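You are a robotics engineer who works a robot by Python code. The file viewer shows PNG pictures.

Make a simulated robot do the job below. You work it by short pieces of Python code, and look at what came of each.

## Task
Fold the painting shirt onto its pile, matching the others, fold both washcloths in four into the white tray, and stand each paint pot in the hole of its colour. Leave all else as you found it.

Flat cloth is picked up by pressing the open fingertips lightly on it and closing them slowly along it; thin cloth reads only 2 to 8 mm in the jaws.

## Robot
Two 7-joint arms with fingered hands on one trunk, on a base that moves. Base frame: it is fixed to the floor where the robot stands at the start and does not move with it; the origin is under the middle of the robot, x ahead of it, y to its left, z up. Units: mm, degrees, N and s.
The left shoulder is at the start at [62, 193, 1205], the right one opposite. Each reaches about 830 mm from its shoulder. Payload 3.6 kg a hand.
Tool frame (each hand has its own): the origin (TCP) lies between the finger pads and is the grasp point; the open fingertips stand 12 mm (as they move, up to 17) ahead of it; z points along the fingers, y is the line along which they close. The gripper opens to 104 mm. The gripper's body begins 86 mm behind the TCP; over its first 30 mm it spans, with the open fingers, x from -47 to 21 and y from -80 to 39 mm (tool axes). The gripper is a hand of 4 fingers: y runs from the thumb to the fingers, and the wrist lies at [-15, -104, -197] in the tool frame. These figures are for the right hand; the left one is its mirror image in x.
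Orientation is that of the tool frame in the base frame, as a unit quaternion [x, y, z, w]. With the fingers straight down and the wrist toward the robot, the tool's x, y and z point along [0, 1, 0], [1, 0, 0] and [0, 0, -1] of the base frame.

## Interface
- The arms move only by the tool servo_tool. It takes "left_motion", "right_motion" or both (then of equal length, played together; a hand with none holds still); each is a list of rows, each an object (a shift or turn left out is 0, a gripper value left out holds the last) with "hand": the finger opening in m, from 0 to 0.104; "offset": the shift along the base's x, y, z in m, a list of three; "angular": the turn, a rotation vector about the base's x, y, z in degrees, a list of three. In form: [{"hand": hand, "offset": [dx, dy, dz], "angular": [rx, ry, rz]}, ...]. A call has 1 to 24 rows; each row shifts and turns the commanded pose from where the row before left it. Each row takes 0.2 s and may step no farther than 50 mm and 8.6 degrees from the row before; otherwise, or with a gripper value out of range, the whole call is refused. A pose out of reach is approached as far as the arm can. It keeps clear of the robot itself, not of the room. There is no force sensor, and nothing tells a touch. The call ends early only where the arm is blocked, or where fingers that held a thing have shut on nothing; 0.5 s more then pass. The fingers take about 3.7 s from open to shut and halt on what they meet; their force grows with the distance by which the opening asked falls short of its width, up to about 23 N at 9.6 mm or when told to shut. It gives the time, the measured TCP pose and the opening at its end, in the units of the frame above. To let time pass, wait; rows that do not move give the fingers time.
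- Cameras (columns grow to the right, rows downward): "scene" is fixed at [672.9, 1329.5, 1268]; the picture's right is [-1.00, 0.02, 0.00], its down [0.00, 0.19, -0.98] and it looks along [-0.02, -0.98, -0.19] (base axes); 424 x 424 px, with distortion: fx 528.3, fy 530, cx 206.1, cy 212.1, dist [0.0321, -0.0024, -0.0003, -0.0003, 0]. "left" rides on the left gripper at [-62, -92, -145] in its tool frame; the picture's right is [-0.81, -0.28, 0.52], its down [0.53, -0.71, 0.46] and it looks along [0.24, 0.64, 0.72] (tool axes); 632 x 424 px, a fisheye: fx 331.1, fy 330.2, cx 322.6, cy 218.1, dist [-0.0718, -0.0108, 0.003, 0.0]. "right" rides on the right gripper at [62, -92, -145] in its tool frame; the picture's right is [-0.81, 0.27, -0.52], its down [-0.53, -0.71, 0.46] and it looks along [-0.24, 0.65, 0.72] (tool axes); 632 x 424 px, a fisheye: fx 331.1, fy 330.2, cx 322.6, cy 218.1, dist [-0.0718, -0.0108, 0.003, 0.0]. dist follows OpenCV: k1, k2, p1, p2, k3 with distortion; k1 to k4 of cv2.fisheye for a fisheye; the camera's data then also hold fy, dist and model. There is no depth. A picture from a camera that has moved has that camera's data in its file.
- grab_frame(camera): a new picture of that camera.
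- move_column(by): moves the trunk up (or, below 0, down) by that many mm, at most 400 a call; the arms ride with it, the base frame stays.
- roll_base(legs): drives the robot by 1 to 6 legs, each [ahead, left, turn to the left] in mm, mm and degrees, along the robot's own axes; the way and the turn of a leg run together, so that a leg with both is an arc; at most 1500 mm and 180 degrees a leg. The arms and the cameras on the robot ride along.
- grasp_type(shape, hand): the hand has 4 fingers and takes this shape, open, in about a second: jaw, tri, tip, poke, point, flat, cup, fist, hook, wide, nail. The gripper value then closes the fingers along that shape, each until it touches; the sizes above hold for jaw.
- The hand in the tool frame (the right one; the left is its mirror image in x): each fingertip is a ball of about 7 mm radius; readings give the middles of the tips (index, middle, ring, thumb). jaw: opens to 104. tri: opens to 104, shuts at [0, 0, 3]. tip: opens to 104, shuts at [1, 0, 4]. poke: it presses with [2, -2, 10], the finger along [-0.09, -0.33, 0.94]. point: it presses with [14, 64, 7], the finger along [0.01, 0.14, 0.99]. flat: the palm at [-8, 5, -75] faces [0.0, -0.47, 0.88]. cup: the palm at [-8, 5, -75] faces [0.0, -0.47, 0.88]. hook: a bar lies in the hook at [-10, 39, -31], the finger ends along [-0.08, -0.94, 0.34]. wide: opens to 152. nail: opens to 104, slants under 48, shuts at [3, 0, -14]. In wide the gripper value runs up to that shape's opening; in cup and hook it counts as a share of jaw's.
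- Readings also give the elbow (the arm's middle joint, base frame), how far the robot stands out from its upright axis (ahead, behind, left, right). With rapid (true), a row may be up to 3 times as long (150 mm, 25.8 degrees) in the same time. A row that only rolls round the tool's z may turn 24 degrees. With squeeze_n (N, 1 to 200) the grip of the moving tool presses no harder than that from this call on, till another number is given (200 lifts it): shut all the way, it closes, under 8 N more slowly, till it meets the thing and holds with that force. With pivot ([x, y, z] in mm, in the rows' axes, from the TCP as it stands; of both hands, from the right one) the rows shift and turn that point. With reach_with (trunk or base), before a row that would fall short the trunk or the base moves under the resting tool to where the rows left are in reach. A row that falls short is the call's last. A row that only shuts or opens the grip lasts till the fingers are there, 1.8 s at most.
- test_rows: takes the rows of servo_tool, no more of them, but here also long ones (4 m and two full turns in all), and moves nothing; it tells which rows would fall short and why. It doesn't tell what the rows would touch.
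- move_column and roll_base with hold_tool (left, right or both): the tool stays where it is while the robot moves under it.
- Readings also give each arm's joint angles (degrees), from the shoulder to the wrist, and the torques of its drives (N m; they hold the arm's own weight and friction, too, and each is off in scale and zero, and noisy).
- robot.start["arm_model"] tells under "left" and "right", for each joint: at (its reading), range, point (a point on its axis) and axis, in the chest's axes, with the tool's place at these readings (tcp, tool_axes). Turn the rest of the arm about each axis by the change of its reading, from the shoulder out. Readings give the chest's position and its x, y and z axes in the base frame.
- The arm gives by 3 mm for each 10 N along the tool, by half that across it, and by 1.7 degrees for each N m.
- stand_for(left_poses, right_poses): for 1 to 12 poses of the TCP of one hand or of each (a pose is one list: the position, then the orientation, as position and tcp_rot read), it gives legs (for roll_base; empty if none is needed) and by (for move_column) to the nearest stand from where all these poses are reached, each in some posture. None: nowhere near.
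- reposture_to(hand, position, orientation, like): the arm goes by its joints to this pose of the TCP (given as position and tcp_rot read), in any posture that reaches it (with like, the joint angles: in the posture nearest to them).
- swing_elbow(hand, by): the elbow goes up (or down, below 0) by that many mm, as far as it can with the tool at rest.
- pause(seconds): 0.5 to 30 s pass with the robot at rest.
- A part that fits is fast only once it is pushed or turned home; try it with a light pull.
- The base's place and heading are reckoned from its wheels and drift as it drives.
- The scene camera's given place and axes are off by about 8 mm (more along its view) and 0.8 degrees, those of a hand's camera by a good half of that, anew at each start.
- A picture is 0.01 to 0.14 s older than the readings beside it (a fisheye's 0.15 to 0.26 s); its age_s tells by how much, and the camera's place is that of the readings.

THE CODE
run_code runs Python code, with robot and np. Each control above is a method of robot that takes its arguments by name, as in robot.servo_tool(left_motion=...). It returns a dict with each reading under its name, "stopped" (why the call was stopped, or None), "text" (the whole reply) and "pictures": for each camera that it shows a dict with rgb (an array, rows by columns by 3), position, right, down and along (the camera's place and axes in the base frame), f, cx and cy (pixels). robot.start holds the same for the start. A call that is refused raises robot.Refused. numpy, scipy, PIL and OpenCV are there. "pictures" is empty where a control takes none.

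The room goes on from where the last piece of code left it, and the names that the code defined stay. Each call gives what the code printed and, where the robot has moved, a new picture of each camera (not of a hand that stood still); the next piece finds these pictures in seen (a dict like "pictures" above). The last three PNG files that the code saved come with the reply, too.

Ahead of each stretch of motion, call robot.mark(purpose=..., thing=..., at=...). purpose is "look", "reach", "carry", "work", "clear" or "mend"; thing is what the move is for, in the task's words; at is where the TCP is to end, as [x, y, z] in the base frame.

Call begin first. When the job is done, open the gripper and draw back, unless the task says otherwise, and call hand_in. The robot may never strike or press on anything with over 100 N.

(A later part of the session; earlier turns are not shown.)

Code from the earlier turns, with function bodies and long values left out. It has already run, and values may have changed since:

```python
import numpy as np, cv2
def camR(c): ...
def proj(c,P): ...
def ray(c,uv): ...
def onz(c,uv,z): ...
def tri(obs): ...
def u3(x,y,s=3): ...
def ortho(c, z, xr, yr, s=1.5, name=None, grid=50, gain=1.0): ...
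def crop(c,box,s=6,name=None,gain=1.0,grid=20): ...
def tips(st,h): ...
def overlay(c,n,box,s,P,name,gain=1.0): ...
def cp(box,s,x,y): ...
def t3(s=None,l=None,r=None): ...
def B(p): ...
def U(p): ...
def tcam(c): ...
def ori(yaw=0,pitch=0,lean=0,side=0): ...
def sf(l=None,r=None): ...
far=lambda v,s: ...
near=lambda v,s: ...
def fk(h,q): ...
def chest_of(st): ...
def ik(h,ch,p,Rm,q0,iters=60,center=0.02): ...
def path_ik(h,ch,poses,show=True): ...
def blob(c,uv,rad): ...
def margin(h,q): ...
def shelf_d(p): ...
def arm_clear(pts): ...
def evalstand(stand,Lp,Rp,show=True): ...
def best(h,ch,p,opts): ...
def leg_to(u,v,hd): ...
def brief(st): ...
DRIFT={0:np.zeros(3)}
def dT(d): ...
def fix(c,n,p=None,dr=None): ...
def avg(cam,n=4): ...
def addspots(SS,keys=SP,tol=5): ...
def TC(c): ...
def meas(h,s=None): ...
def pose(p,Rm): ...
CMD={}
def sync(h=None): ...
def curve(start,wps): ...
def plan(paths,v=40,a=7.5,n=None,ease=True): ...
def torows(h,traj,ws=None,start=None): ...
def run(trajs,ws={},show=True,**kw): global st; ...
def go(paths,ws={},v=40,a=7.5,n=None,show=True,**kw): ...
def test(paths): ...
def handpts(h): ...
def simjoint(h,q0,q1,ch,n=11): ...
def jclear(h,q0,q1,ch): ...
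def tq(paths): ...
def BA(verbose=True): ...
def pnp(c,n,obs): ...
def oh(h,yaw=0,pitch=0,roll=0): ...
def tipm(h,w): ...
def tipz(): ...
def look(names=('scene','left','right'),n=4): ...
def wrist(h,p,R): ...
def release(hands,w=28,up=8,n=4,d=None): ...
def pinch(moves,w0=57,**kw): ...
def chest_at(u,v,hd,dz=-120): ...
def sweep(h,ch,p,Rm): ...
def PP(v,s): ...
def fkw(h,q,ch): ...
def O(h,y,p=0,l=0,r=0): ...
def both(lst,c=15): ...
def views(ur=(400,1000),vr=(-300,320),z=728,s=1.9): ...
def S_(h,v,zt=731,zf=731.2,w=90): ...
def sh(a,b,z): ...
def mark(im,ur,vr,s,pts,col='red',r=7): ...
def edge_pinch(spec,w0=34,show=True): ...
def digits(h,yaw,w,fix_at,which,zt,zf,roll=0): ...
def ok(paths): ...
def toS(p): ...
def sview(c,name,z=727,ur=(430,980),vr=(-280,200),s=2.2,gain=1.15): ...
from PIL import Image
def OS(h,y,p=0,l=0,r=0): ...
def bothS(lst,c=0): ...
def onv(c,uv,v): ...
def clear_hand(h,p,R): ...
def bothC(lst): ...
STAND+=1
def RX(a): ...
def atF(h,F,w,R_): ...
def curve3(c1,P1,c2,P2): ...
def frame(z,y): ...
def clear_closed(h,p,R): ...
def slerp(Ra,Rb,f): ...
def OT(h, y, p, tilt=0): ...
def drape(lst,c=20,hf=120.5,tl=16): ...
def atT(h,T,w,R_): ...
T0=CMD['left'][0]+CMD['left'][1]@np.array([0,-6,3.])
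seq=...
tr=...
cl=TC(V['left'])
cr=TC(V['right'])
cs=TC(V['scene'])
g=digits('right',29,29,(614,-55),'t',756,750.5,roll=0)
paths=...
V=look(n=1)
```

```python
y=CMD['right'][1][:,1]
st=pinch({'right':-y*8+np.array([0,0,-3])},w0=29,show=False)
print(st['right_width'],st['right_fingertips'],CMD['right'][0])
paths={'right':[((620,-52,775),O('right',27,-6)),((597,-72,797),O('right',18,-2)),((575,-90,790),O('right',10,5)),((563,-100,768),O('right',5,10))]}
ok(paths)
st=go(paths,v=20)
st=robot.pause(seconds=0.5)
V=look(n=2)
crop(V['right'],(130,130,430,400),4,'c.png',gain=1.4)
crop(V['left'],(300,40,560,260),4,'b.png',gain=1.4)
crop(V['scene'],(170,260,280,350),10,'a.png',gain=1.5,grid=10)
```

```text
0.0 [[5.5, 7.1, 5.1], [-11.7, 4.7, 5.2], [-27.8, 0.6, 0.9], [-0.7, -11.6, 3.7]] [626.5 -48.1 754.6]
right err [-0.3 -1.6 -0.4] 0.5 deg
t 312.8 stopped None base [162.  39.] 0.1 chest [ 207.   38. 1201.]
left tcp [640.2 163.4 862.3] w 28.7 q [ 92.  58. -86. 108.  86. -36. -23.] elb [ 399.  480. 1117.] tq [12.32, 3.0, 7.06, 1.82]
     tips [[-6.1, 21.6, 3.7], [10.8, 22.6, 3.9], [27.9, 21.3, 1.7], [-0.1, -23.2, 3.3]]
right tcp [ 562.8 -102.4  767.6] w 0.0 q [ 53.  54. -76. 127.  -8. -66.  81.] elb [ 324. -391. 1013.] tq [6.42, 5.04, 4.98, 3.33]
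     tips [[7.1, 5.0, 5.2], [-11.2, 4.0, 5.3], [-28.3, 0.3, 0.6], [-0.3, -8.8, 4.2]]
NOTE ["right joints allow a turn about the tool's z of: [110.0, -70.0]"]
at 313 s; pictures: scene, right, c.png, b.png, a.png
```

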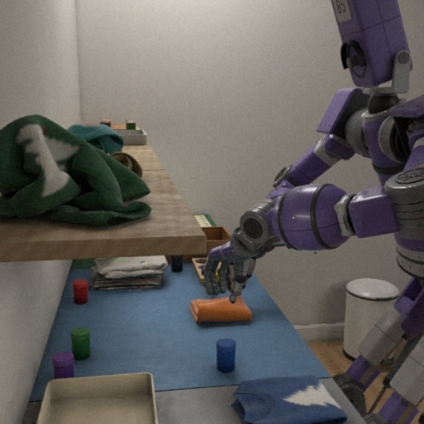

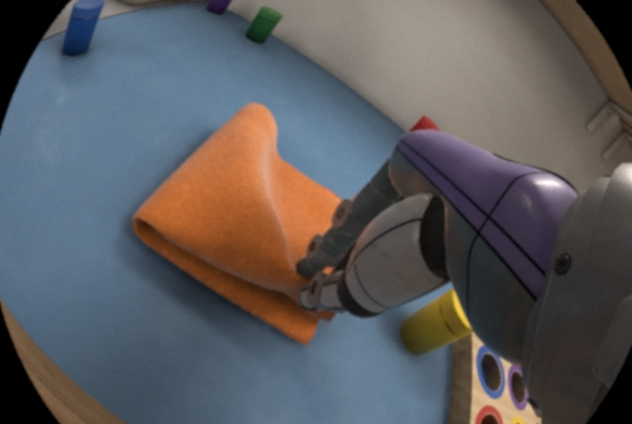

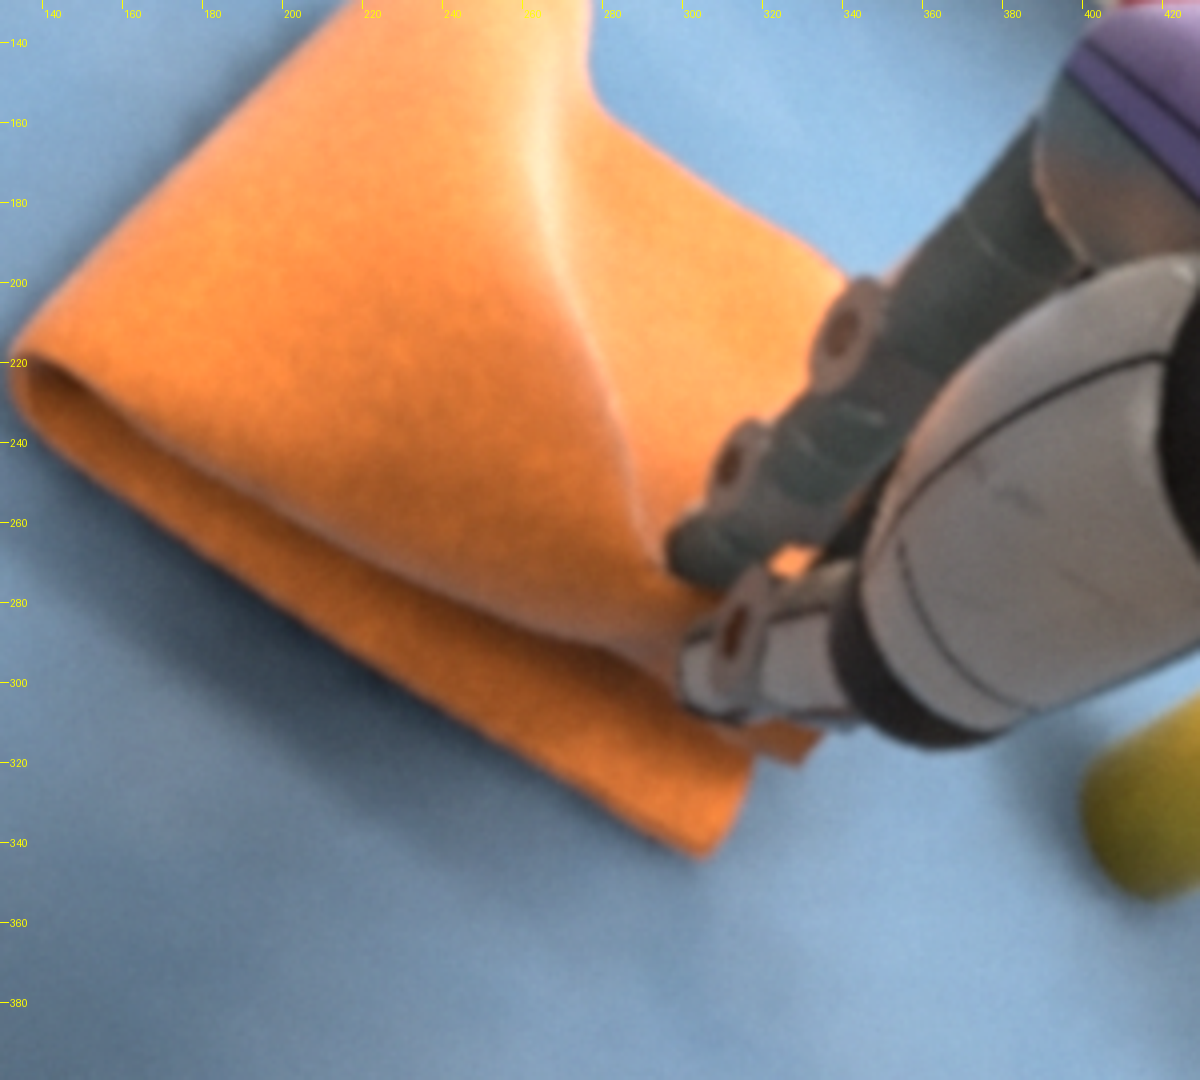

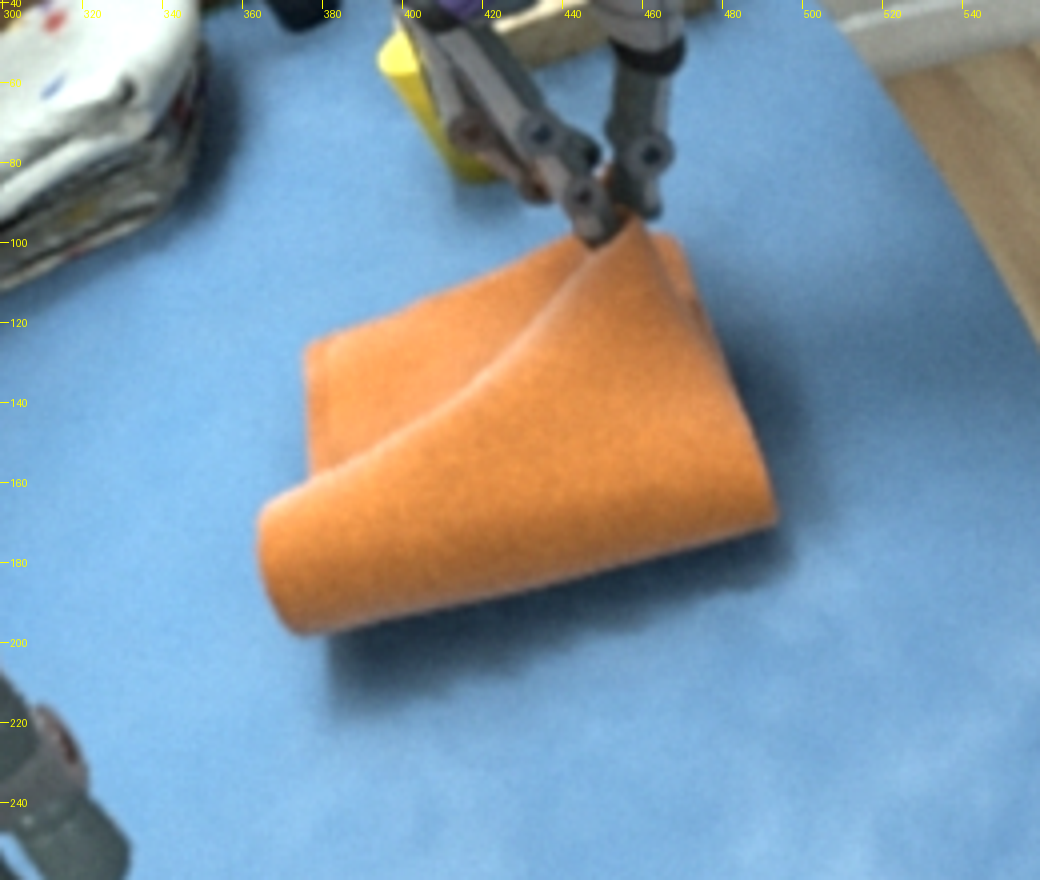

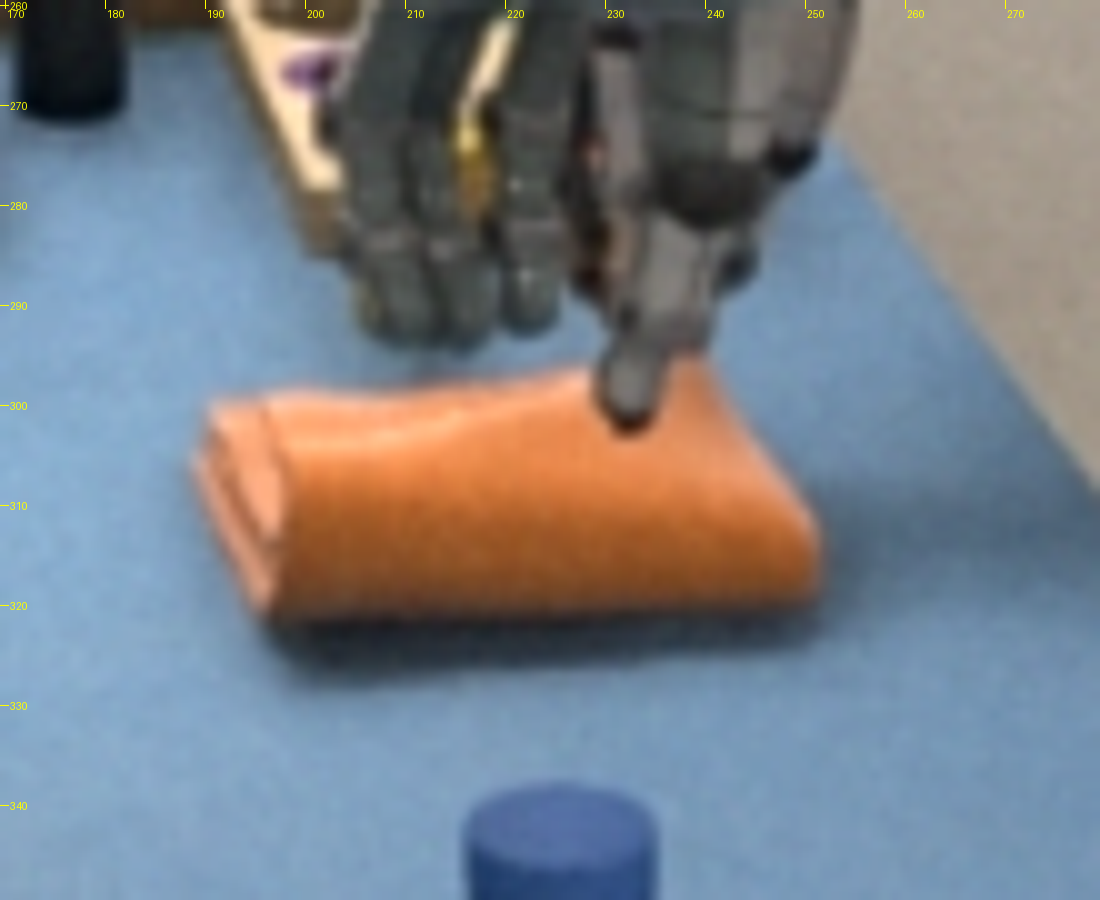

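```python
st=go({'right':[((560,-101,757),O('right',5,12))]},n=2,show=False)
robot.mark(purpose='clear',thing='orange washcloth',at=B((590,-60,830)).tolist())
st=release(['right'],22,16,5,d={'right':(-8,0,0)})
paths={'right':[((565,-95,805),O('right',20,6)),((590,-75,825),O('right',55,0,0,2)),((608,-50,825),O('right',82,-4,0,2))]}
ok(paths)
st=go(paths,{'right':44},v=30,a=8.3)
st=robot.pause(seconds=0.5)
V=look(n=2)
ortho(TC(V['right']),742,(500,760),(-180,100),3.6,'c.png',grid=20,gain=1.3);ortho(TC(V['left']),742,(500,760),(-180,100),3.6,'b.png',grid=20,gain=1.3)
crop(V['scene'],(170,260,280,350),10,'a.png',gain=1.5,grid=10)
```

```text
right err [ 0.1 -1.  -0.4] 0.5 deg
t 317.9 stopped None base [162.  39.] 0.1 chest [ 207.   38. 1201.]
left tcp [640.4 163.3 862.3] w 28.7 q [ 93.  58. -88. 108.  87. -35. -23.] elb [ 400.  481. 1120.] tq [11.49, 2.94, 7.24, 1.67]
     tips [[-6.1, 21.6, 3.7], [10.8, 22.6, 3.9], [27.9, 21.3, 1.7], [-0.1, -23.2, 3.3]]
right tcp [608.2 -51.8 824.6] w 42.9 q [ 95.  48. -92. 104.  87. -46. -31.] elb [ 439. -366. 1107.] tq [12.16, 1.35, 8.03, 1.09]
     tips [[5.7, 28.6, 3.8], [-11.0, 29.5, 4.3], [-28.2, 29.8, 1.1], [-0.4, -29.7, 2.7]]
NOTE ["right joints allow a turn about the tool's z of: [120.0, -160.0]"]
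at 318 s; pictures: scene, right, c.png, b.png, a.png
```

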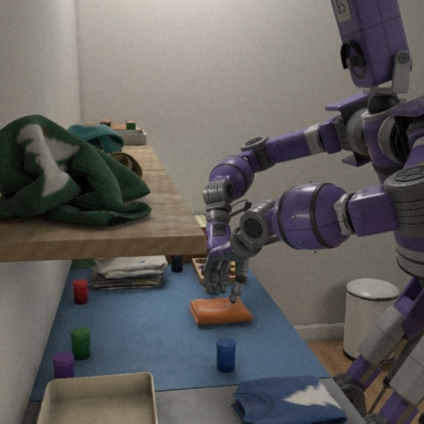

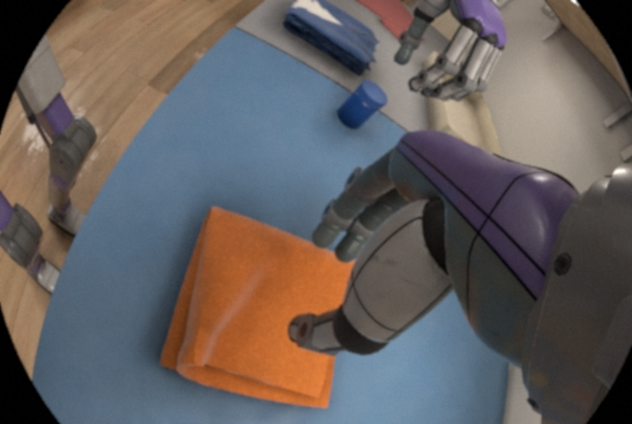

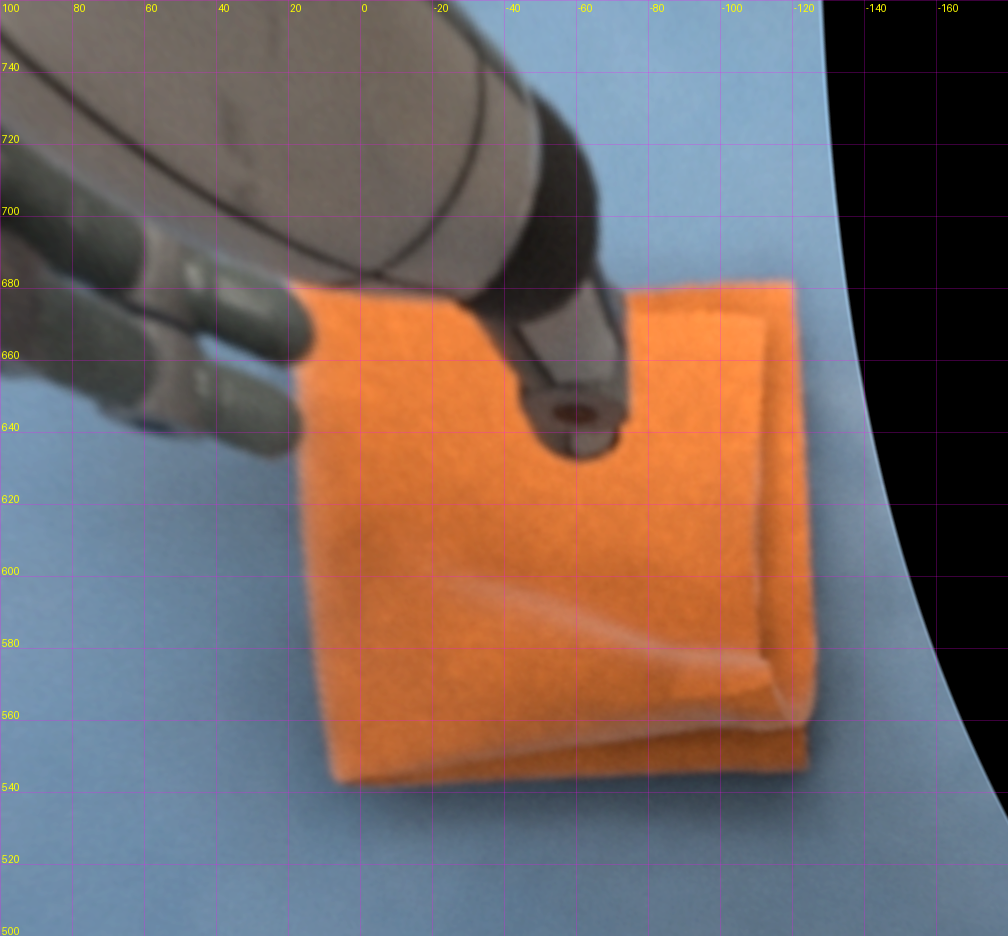

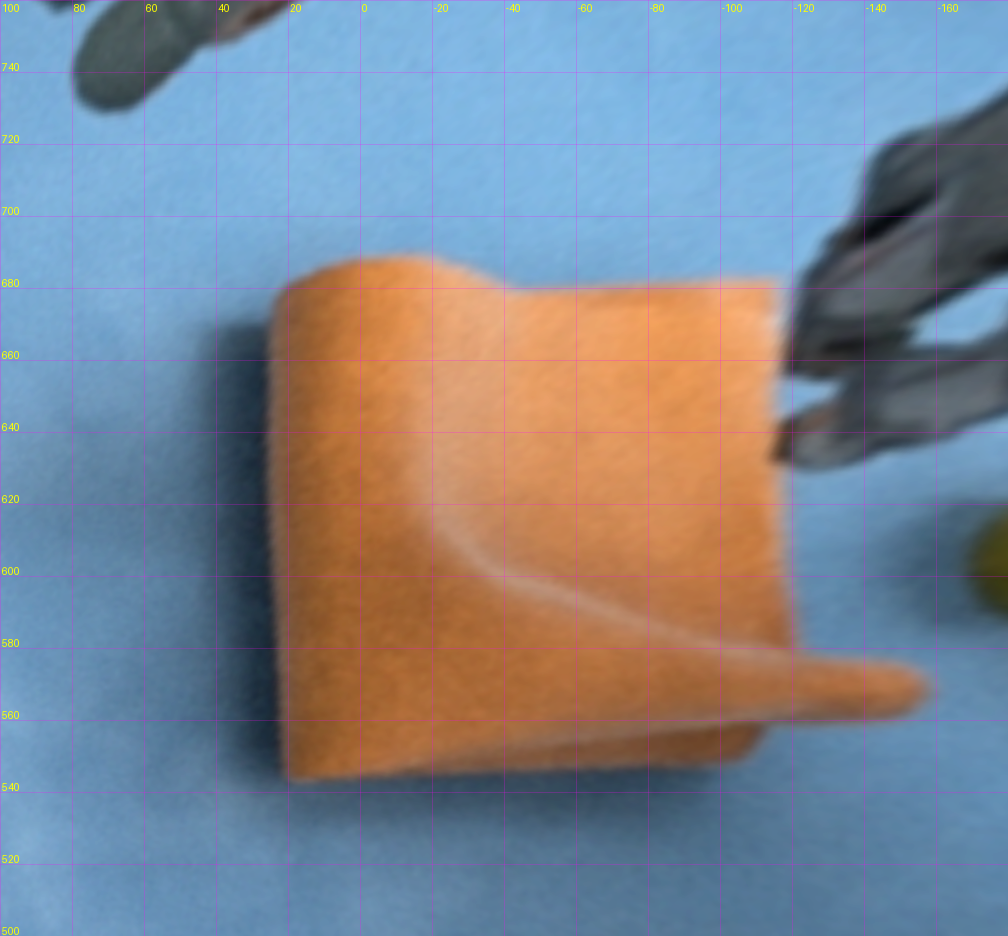

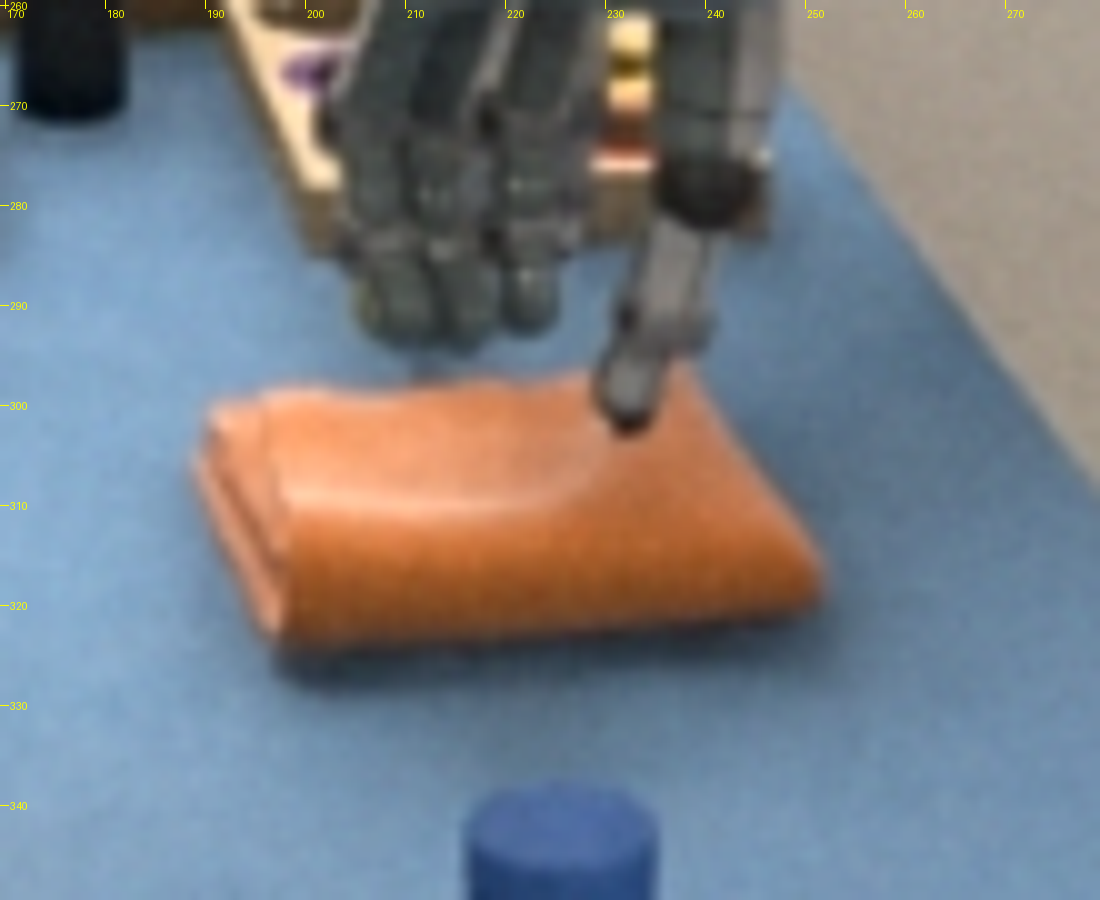

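```python
robot.mark(purpose='work',thing='orange washcloth',at=B((556,-72,752)).tolist())
R_=O('right',86,3,0,0)
paths={'right':[atT('right',(596,-101,782),44,R_),atT('right',(580,-101,758),44,R_),atT('right',(564,-101,749),44,R_),atT('right',(552,-101,746),44,R_)]}
ok(paths)
st=go(paths,v=14,show=False); tipz()
robot.mark(purpose='reach',thing='orange washcloth',at=B((610,15,742)).tolist())
paths={'right':[atT('right',(552,-98,775),44,R_),atT('right',(580,-60,800),44,O('right',86,-2)),atT('right',(608,-16,790),44,O('right',88,-8))]}
ok(paths)
st=go(paths,v=28)
st=robot.pause(seconds=0.5)
V=look(n=2)
ortho(TC(V['right']),742,(500,760),(-180,100),3.6,'c.png',grid=20,gain=1.3);crop(V['left'],(300,40,560,260),4,'b.png',gain=1.4)
crop(V['scene'],(170,260,280,350),10,'a.png',gain=1.5,grid=10)
```

```text
left [860.8 861.3 864.  856.7] [12.1, 3.21, 7.06, 1.8, 0.28, 0.7, -0.01]
right [748.1 747.6 750.8 746.4] [9.5, 3.23, 6.7, 1.6, 0.61, 0.28, -0.19]
right err [-0.4 -1.1 -0.5] 0.5 deg
t 322.3 stopped None base [162.  39.] 0.1 chest [ 207.   38. 1202.]
left tcp [640.3 163.1 862.3] w 28.7 q [ 93.  58. -88. 108.  87. -35. -23.] elb [ 400.  481. 1120.] tq [11.85, 3.24, 7.15, 1.71]
     tips [[-6.1, 21.6, 3.7], [10.8, 22.6, 3.9], [27.9, 21.3, 1.7], [-0.1, -23.2, 3.3]]
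right tcp [608.8  11.7 788.4] w 42.9 q [ 93.  33. -94.  94.  85. -49. -31.] elb [ 478. -301. 1083.] tq [12.76, -0.09, 7.45, 1.57]
     tips [[5.7, 28.6, 3.8], [-11.0, 29.5, 4.3], [-28.2, 29.8, 1.1], [-0.4, -29.7, 2.7]]
NOTE ["right joints allow a turn about the tool's z of: [170.0, -120.0]"]
at 323 s; pictures: scene, right, c.png, b.png, a.png
```

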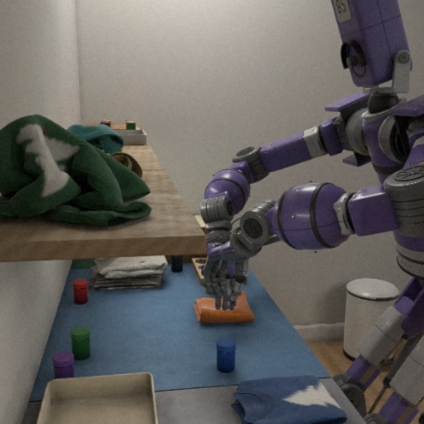

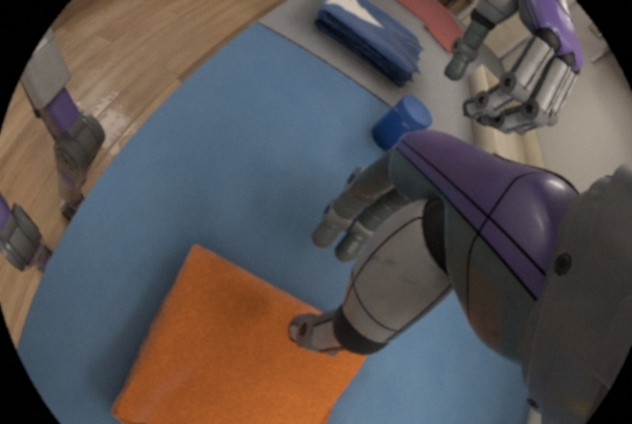

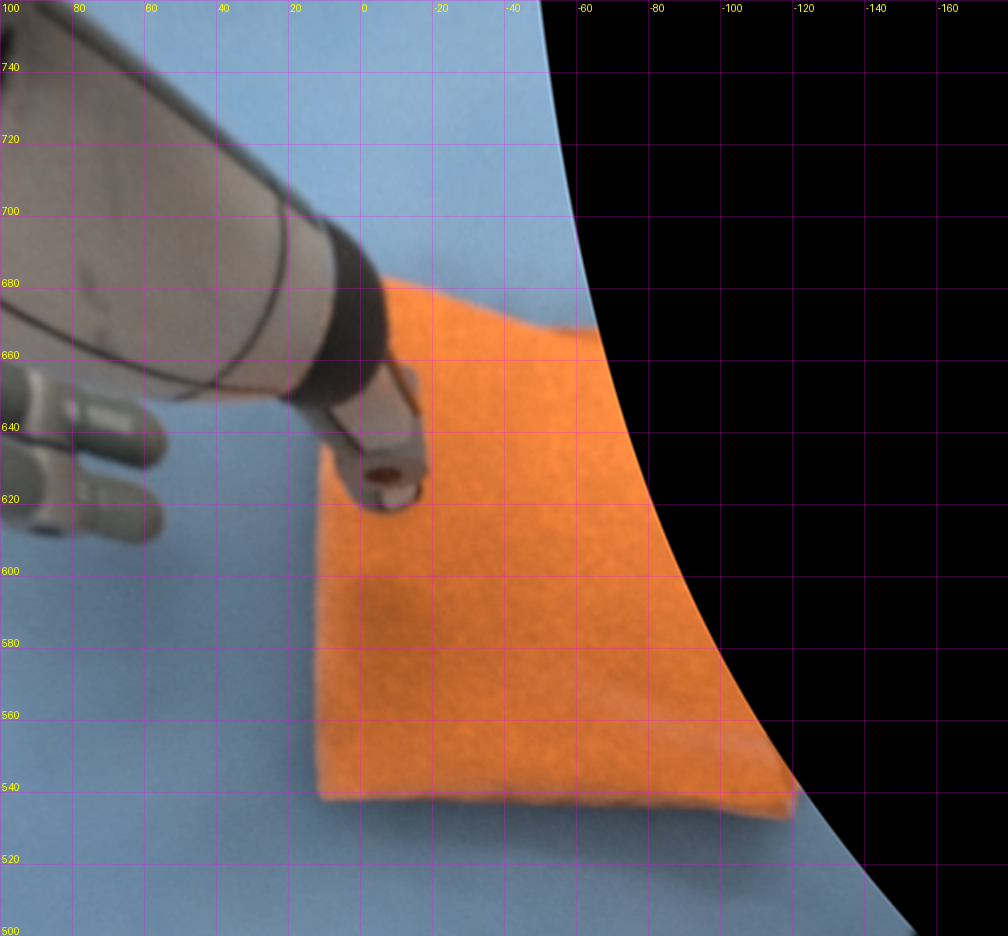

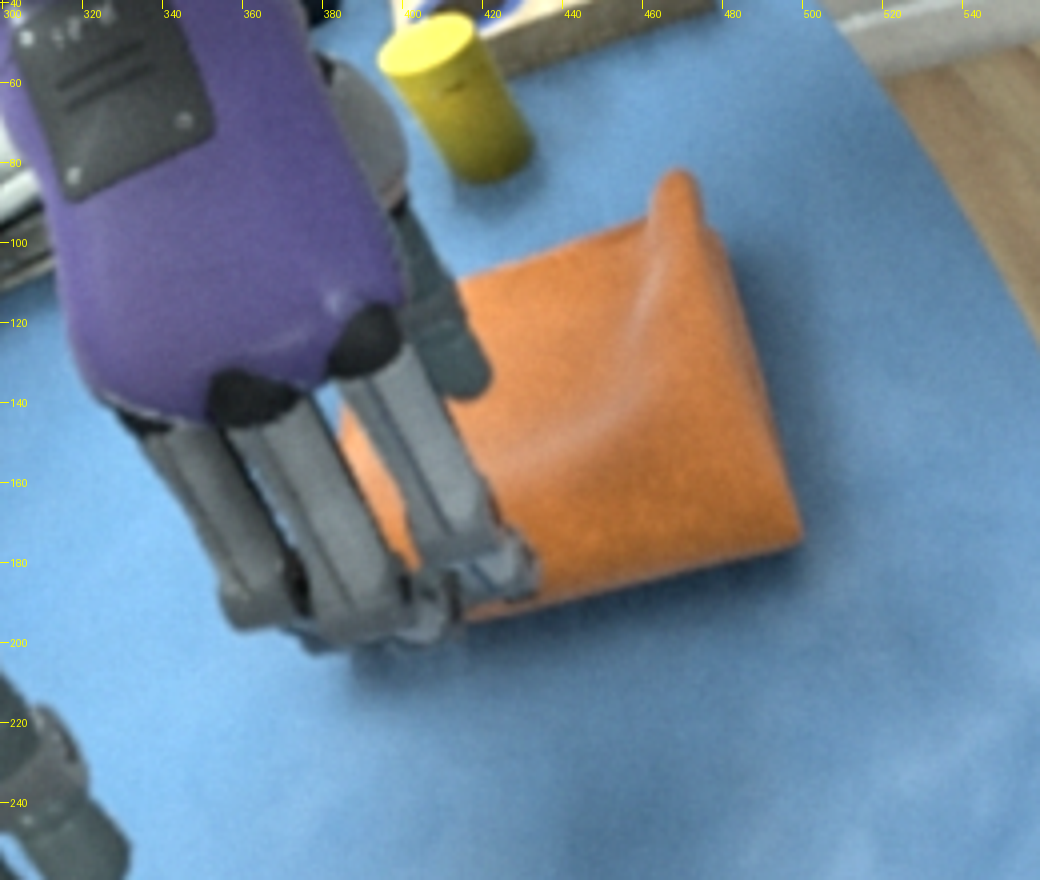

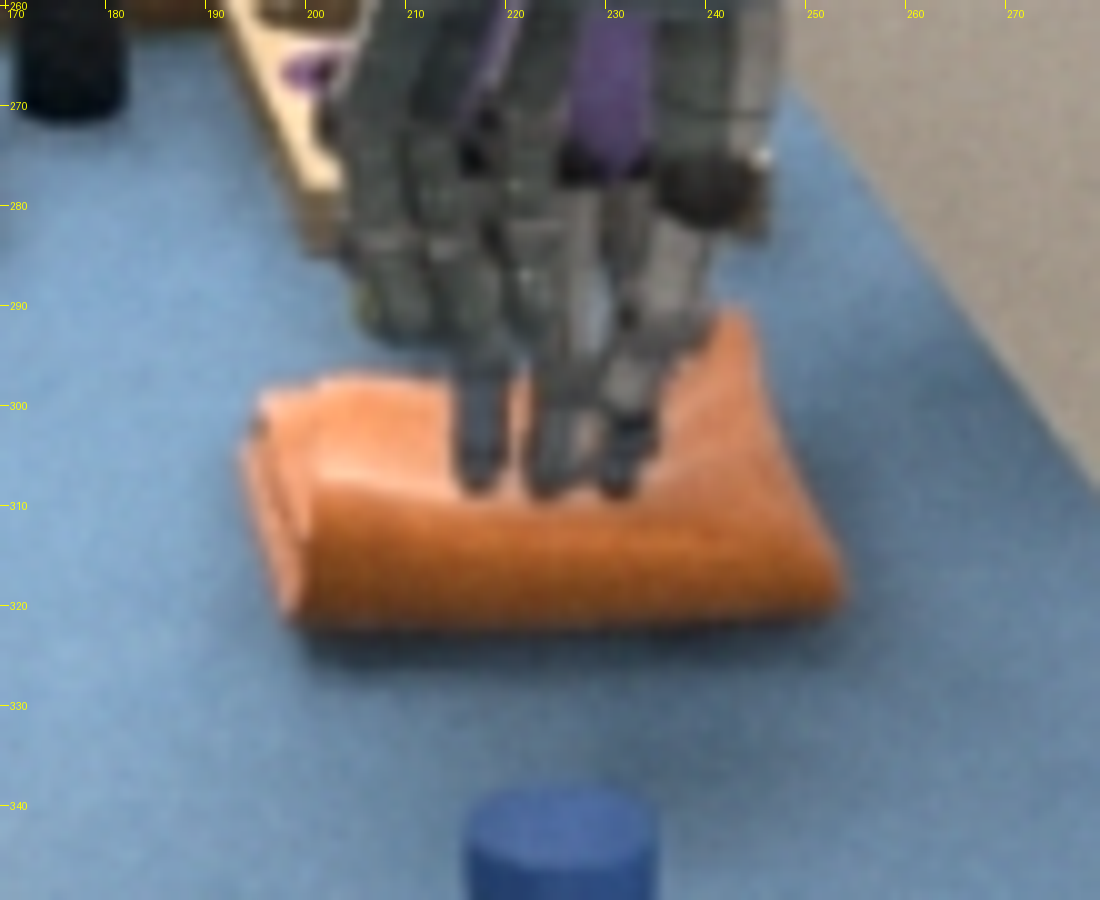

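```python
g=digits('right',89,44,(602,-15),'t',742,731,roll=0); print(g[0])
paths={'right':[(g[0]+[0,0,18],g[1]),g]}
ok(paths)
st=go(paths,v=16,show=False); tipz()
st=pinch({'right':-CMD['right'][1][:,1]*18+np.array([0,0,-1.5])},w0=44)
V=look(('right','left'),n=1)
crop(V['right'],(170,200,420,400),4,'c.png',gain=1.4);crop(V['left'],(300,40,560,260),4,'b.png',gain=1.4)
```

```text
[602.5  14.6 740. ]
left [860.8 861.3 864.  856.7] [11.77, 2.93, 7.07, 1.7, 0.32, 0.72, -0.05]
right [731.4 730.7 733.7 742.4] [12.49, -0.02, 6.94, 1.54, 0.16, 0.43, -0.11]
right err [-0.6 -1.   0.2] 0.2 deg
t 326.5 stopped None base [162.  40.] 0.1 chest [ 206.   38. 1202.]
left tcp [640.1 163.4 862.3] w 28.7 q [ 93.  58. -88. 108.  87. -35. -23.] elb [ 400.  481. 1120.] tq [11.97, 3.1, 7.15, 1.77]
     tips [[-6.1, 21.6, 3.7], [10.8, 22.6, 3.9], [27.9, 21.3, 1.7], [-0.1, -23.2, 3.3]]
right tcp [601.7  -5.  741.8] w 0.0 q [ 90.  33. -97.  90.  83. -46. -35.] elb [ 471. -298. 1066.] tq [12.27, 0.69, 6.11, 0.85]
     tips [[6.8, 9.5, 4.9], [-11.6, 4.7, 4.5], [-27.9, -0.3, 0.8], [0.4, -14.5, 3.4]]
NOTE ["right joints allow a turn about the tool's z of: [170.0, -110.0]"]
at 327 s; pictures: scene, right, c.png, b.png
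```

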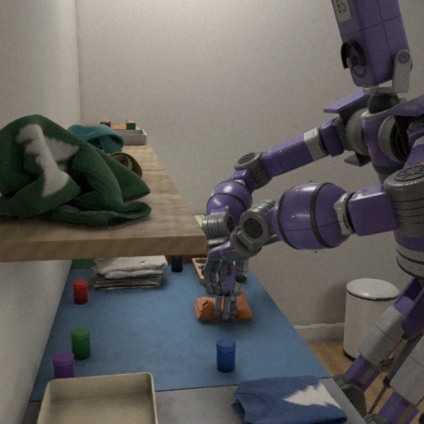

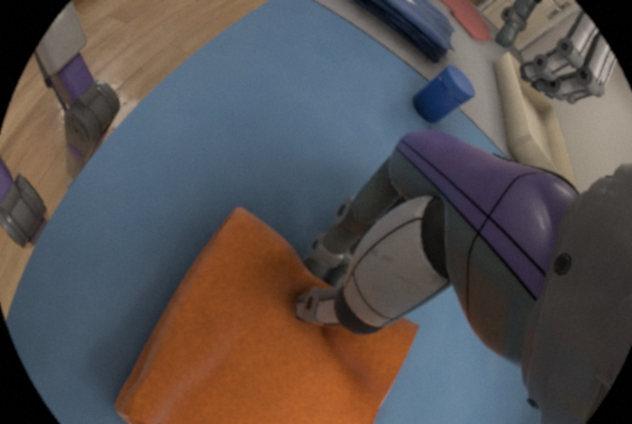

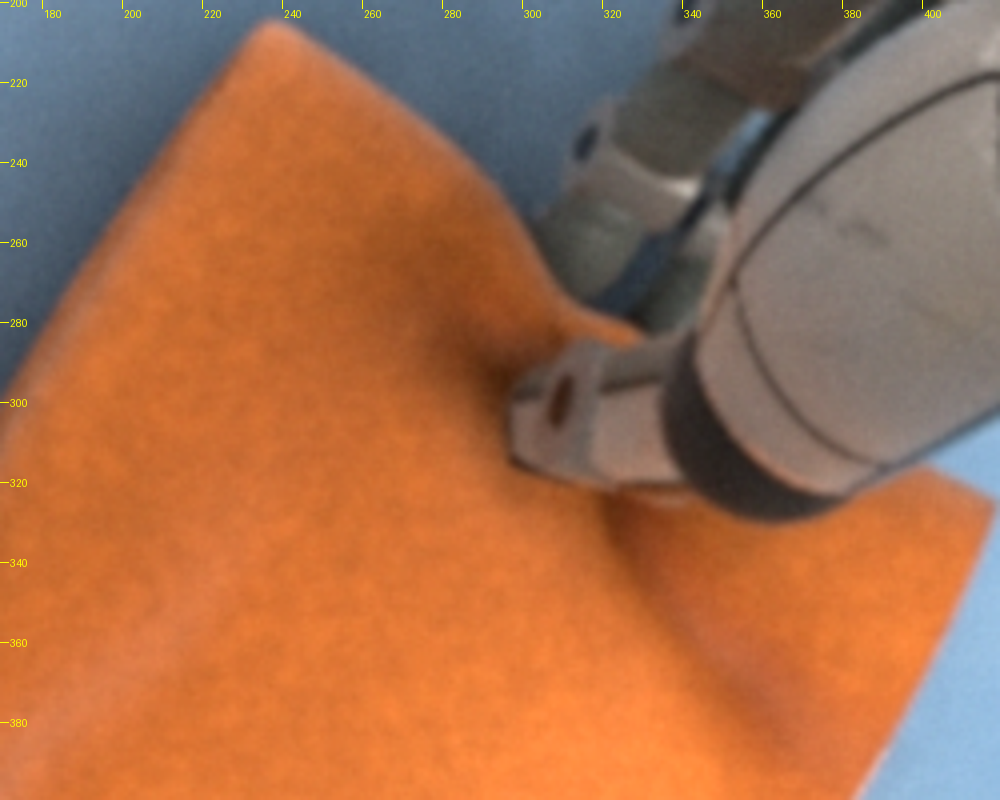

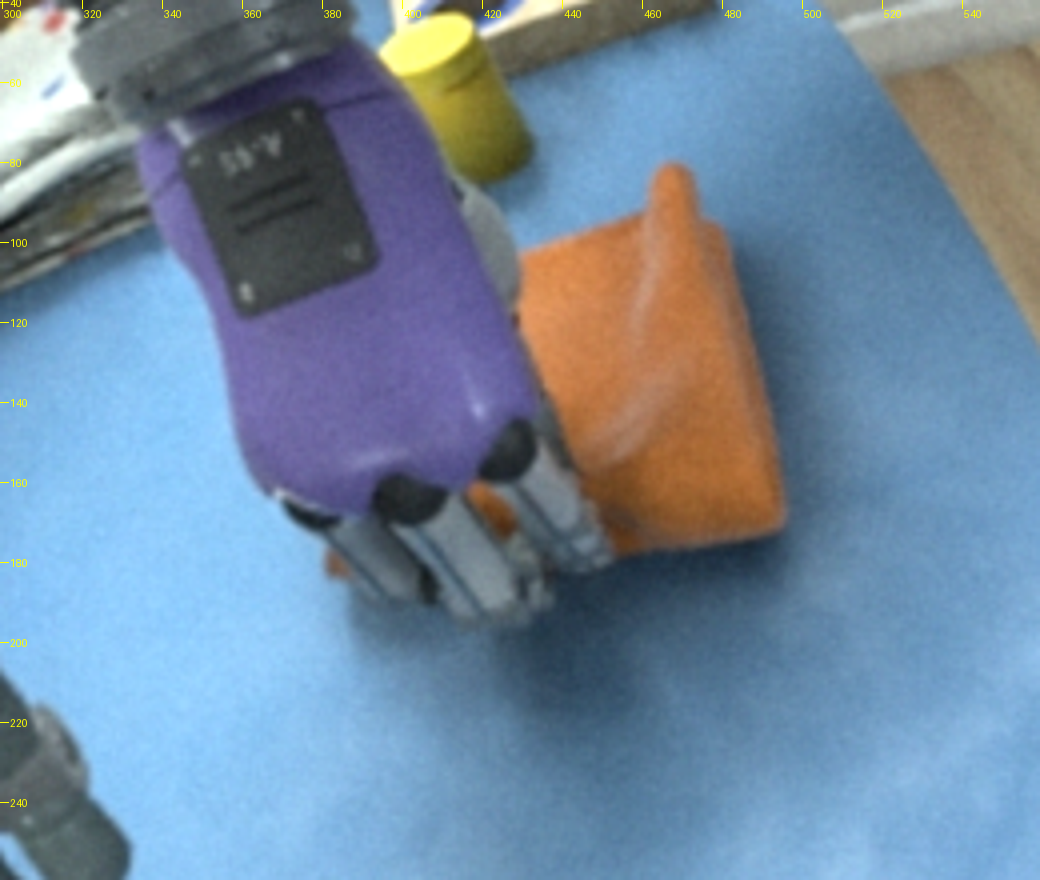

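```python
robot.mark(purpose='carry',thing='orange washcloth',at=B((850,-330,1185)).tolist())
paths={'right':[((602,-14,775),O('right',88,-8)),((608,-45,840),O('right',82,-2)),((625,-70,920),O('right',62,4))]}
ok(paths)
st=go(paths,v=26)
V=look(n=1)
crop(V['left'],(280,0,560,240),4,'b.png',gain=1.4)
crop(V['scene'],(160,220,280,340),9,'a.png',gain=1.5,grid=10)
```

```text
right err [-0.2 -1.9  0.3] 0.3 deg
t 329.4 stopped None base [162.  40.] 0.1 chest [ 206.   38. 1202.]
left tcp [640.2 163.4 862.3] w 28.7 q [ 93.  58. -88. 108.  87. -35. -23.] elb [ 400.  481. 1120.] tq [12.35, 2.84, 7.04, 1.86]
     tips [[-6.1, 21.6, 3.7], [10.8, 22.6, 3.9], [27.9, 21.3, 1.7], [-0.1, -23.2, 3.3]]
right tcp [624.9 -72.7 920.3] w 0.0 q [ 99.  59. -85. 116.  83. -44.  -8.] elb [ 402. -408. 1141.] tq [11.3, 1.22, 8.38, 0.55]
     tips [[6.8, 4.9, 5.0], [-10.6, 5.3, 7.1], [-27.9, -0.8, 0.2], [-0.6, -13.9, 3.6]]
NOTE ["right joints allow a turn about the tool's z of: [150.0, -180.0]"]
at 330 s; pictures: scene, right, b.png, a.png
```

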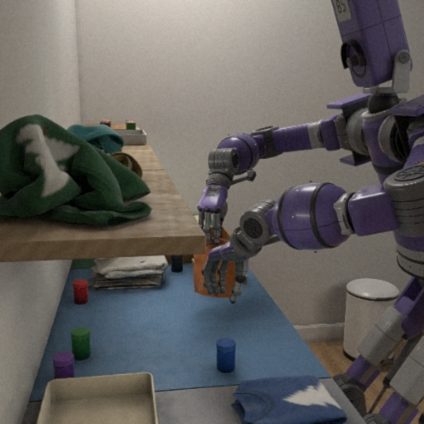

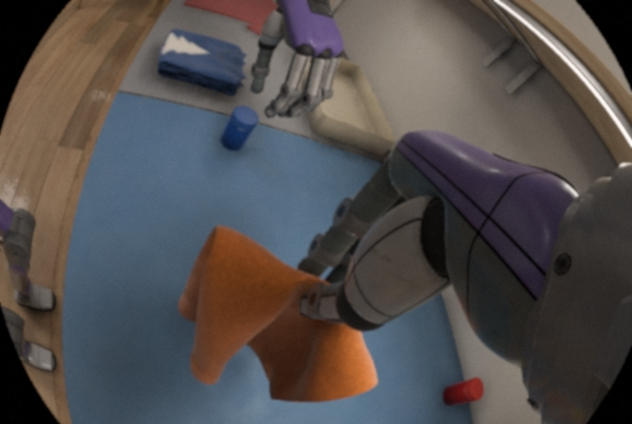

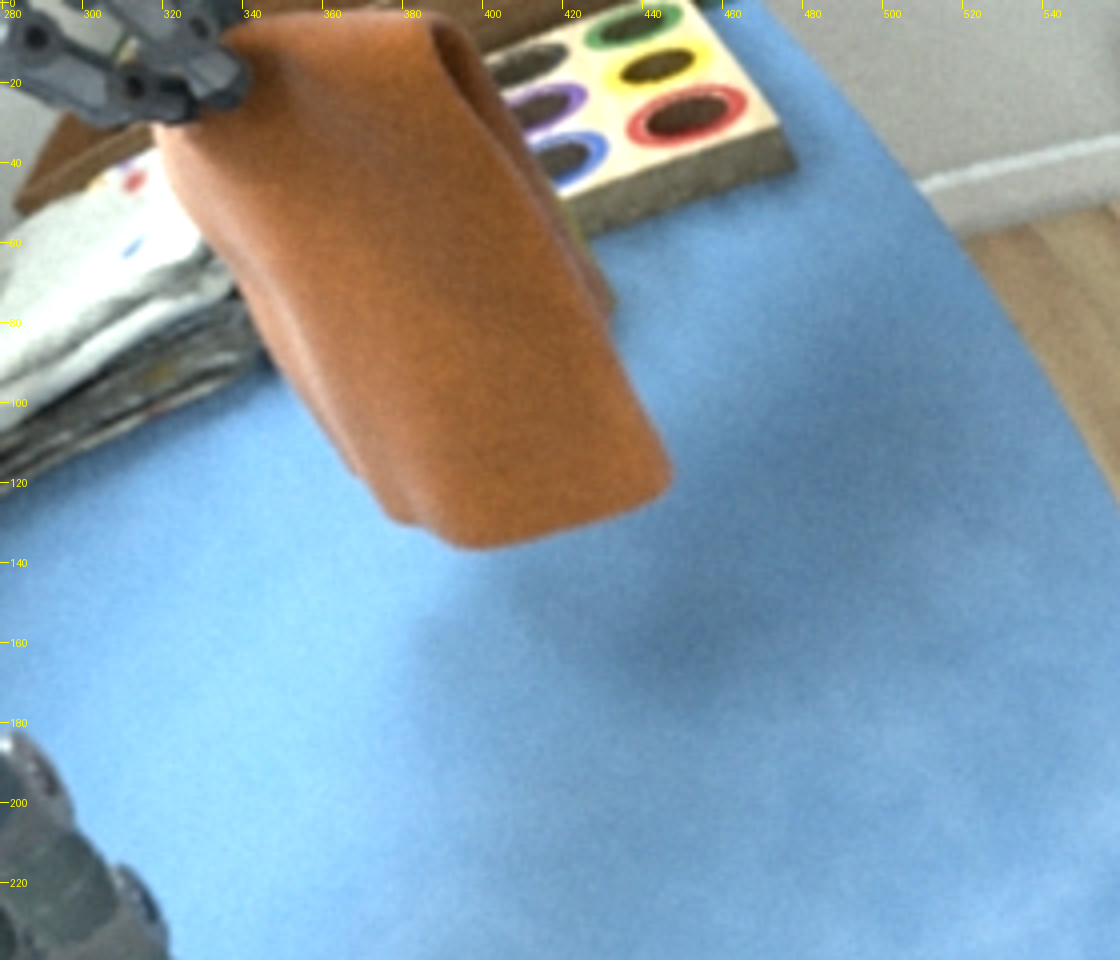

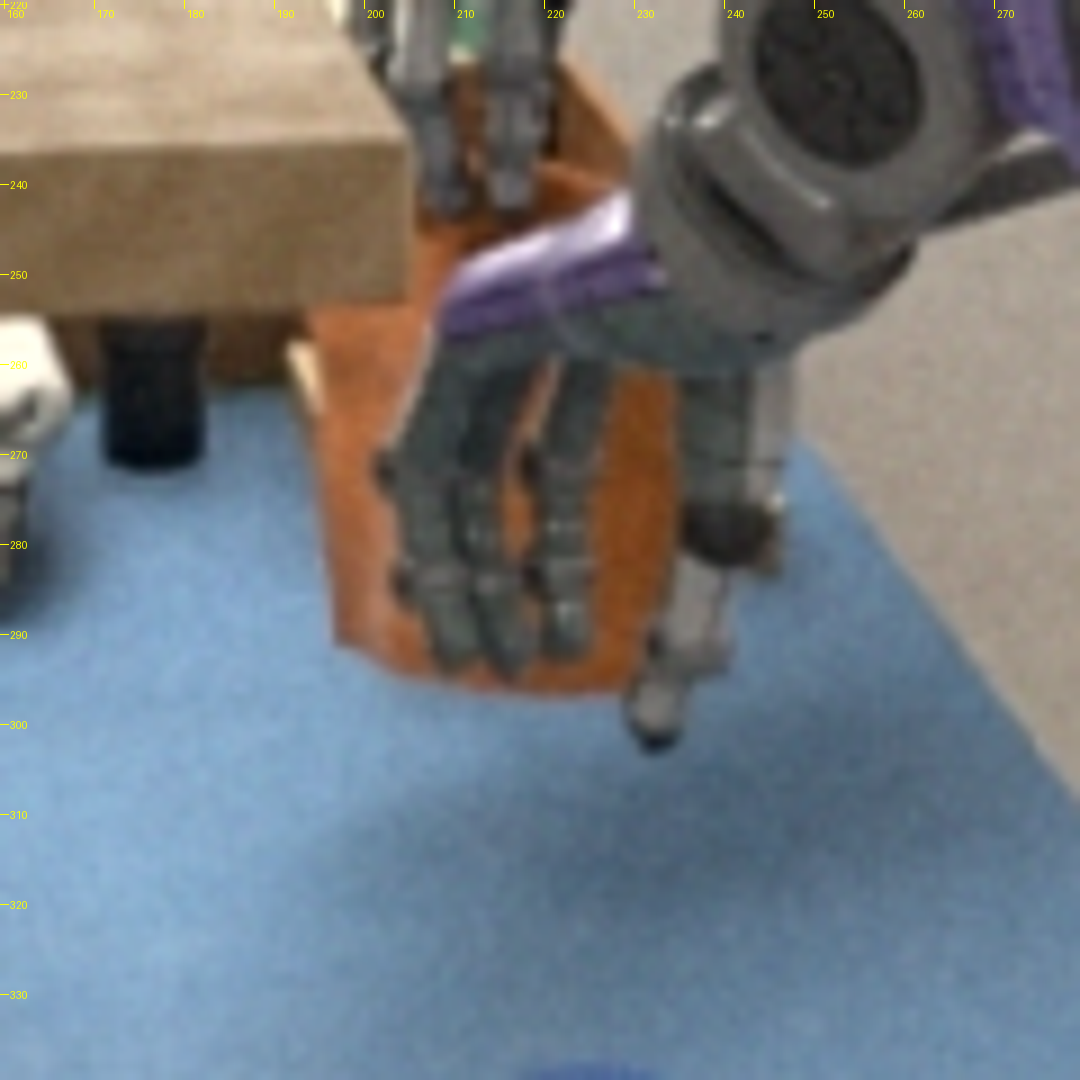

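```python
up={'right':[((655,-110,1040),O('right',38,6)),((668,-145,1200),O('right',15,12)),((675,-160,1325),O('right',4,20))],
    'left':[((655,185,1000),O('left',45,8)),((655,190,1170),O('left',22,14)),((650,185,1280),O('left',14,20))]}
print(tq(up))
print(evalstand((215,-130,0,-10),[((703,15,1280),O('left',14,20))],[((728,-330,1325),O('right',4,20)),((862,-330,1300),O('right',0,8)),((865,-330,1270),O('right',0,5)),((930,-330,1175),O('right',0,3))]))
tr=plan(up,v=44)
for h in tr: print([round(clear_hand(h,*x)) for x in tr[h]])
```

```text
['every row is in reach']
   left (703, 15, 1280) m 25 [133.  54. -60. 119.  75. -88.  51.] elb [ 472.  298. 1269.] ez 1189..1349 shelf 332
   right (728, -330, 1325) m 24 [143.  54. -67. 108.  75. -91.  48.] elb [ 457. -559. 1298.] ez 1229..1352 shelf 355
   right (862, -330, 1300) m 28 [139.  33. -73.  66.  72. -87.  31.] elb [ 530. -469. 1314.] ez 1227..1415 shelf 287
   right (865, -330, 1270) m 30 [140.  34. -81.  66.  77. -84.  32.] elb [ 527. -473. 1314.] ez 1211..1416 shelf 278
   right (930, -330, 1175) m 41 [129.  27. -79.  53.  72. -74.  26.] elb [ 561. -440. 1266.] ez 1182..1367 shelf 189
24.476012362364756
[119, 93, 78, 48, 41, 31, 40, 77, 121, 167, 192]
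[152, 116, 88, 74, 49, 46, 39, 59, 95, 133, 153]
at 331 s; pictures: scene
```

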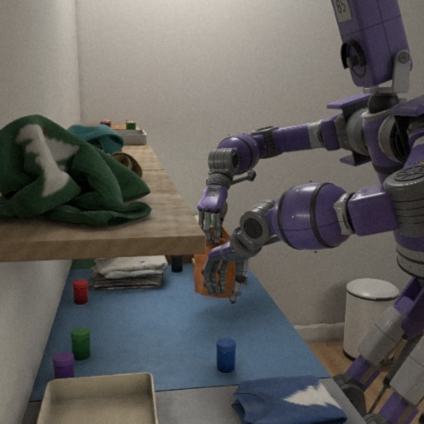

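```python
st=go(up,v=42,show=False)
lg=leg_to(215,-130,0); print(lg)
st=robot.roll_base(legs=[lg])
STAND+=1; DRIFT[STAND]=DRIFT[STAND-1].copy(); sync(); brief(st)
st=robot.pause(seconds=0.5)
V=look(n=2); V8=V
Image.fromarray(V['left']['rgb']).resize((1264,848)).save('b.png'); Image.fromarray(V['right']['rgb']).resize((1264,848)).save('c.png')
crop(V['scene'],(90,40,250,180),8,'a.png',gain=1.4,grid=10)
```

```text
[52.56527237398382, -169.50255473592722, -0.10000000000000142]
t 336.6 stopped None base [ 213. -128.] -0.1 chest [ 259. -128. 1201.]
left tcp [ 702.5   16.8 1280. ] w 28.7 q [138.  55. -66. 118.  77. -85.  51.] elb [ 462.  303. 1278.] tq [10.31, -1.59, 5.73, -2.41]
     tips [[-6.1, 21.6, 3.7], [10.8, 22.6, 3.9], [27.9, 21.3, 1.7], [-0.1, -23.2, 3.3]]
right tcp [ 727.1 -328.7 1324.6] w 0.0 q [143.  54. -68. 107.  76. -90.  47.] elb [ 454. -557. 1297.] tq [10.58, -3.67, 6.27, -2.29]
     tips [[6.9, 4.0, 5.6], [-10.2, 5.5, 5.6], [-27.7, 0.1, 1.8], [-2.5, -12.9, 2.6]]
at 339 s; pictures: scene, right, left, b.png, c.png, a.png
```

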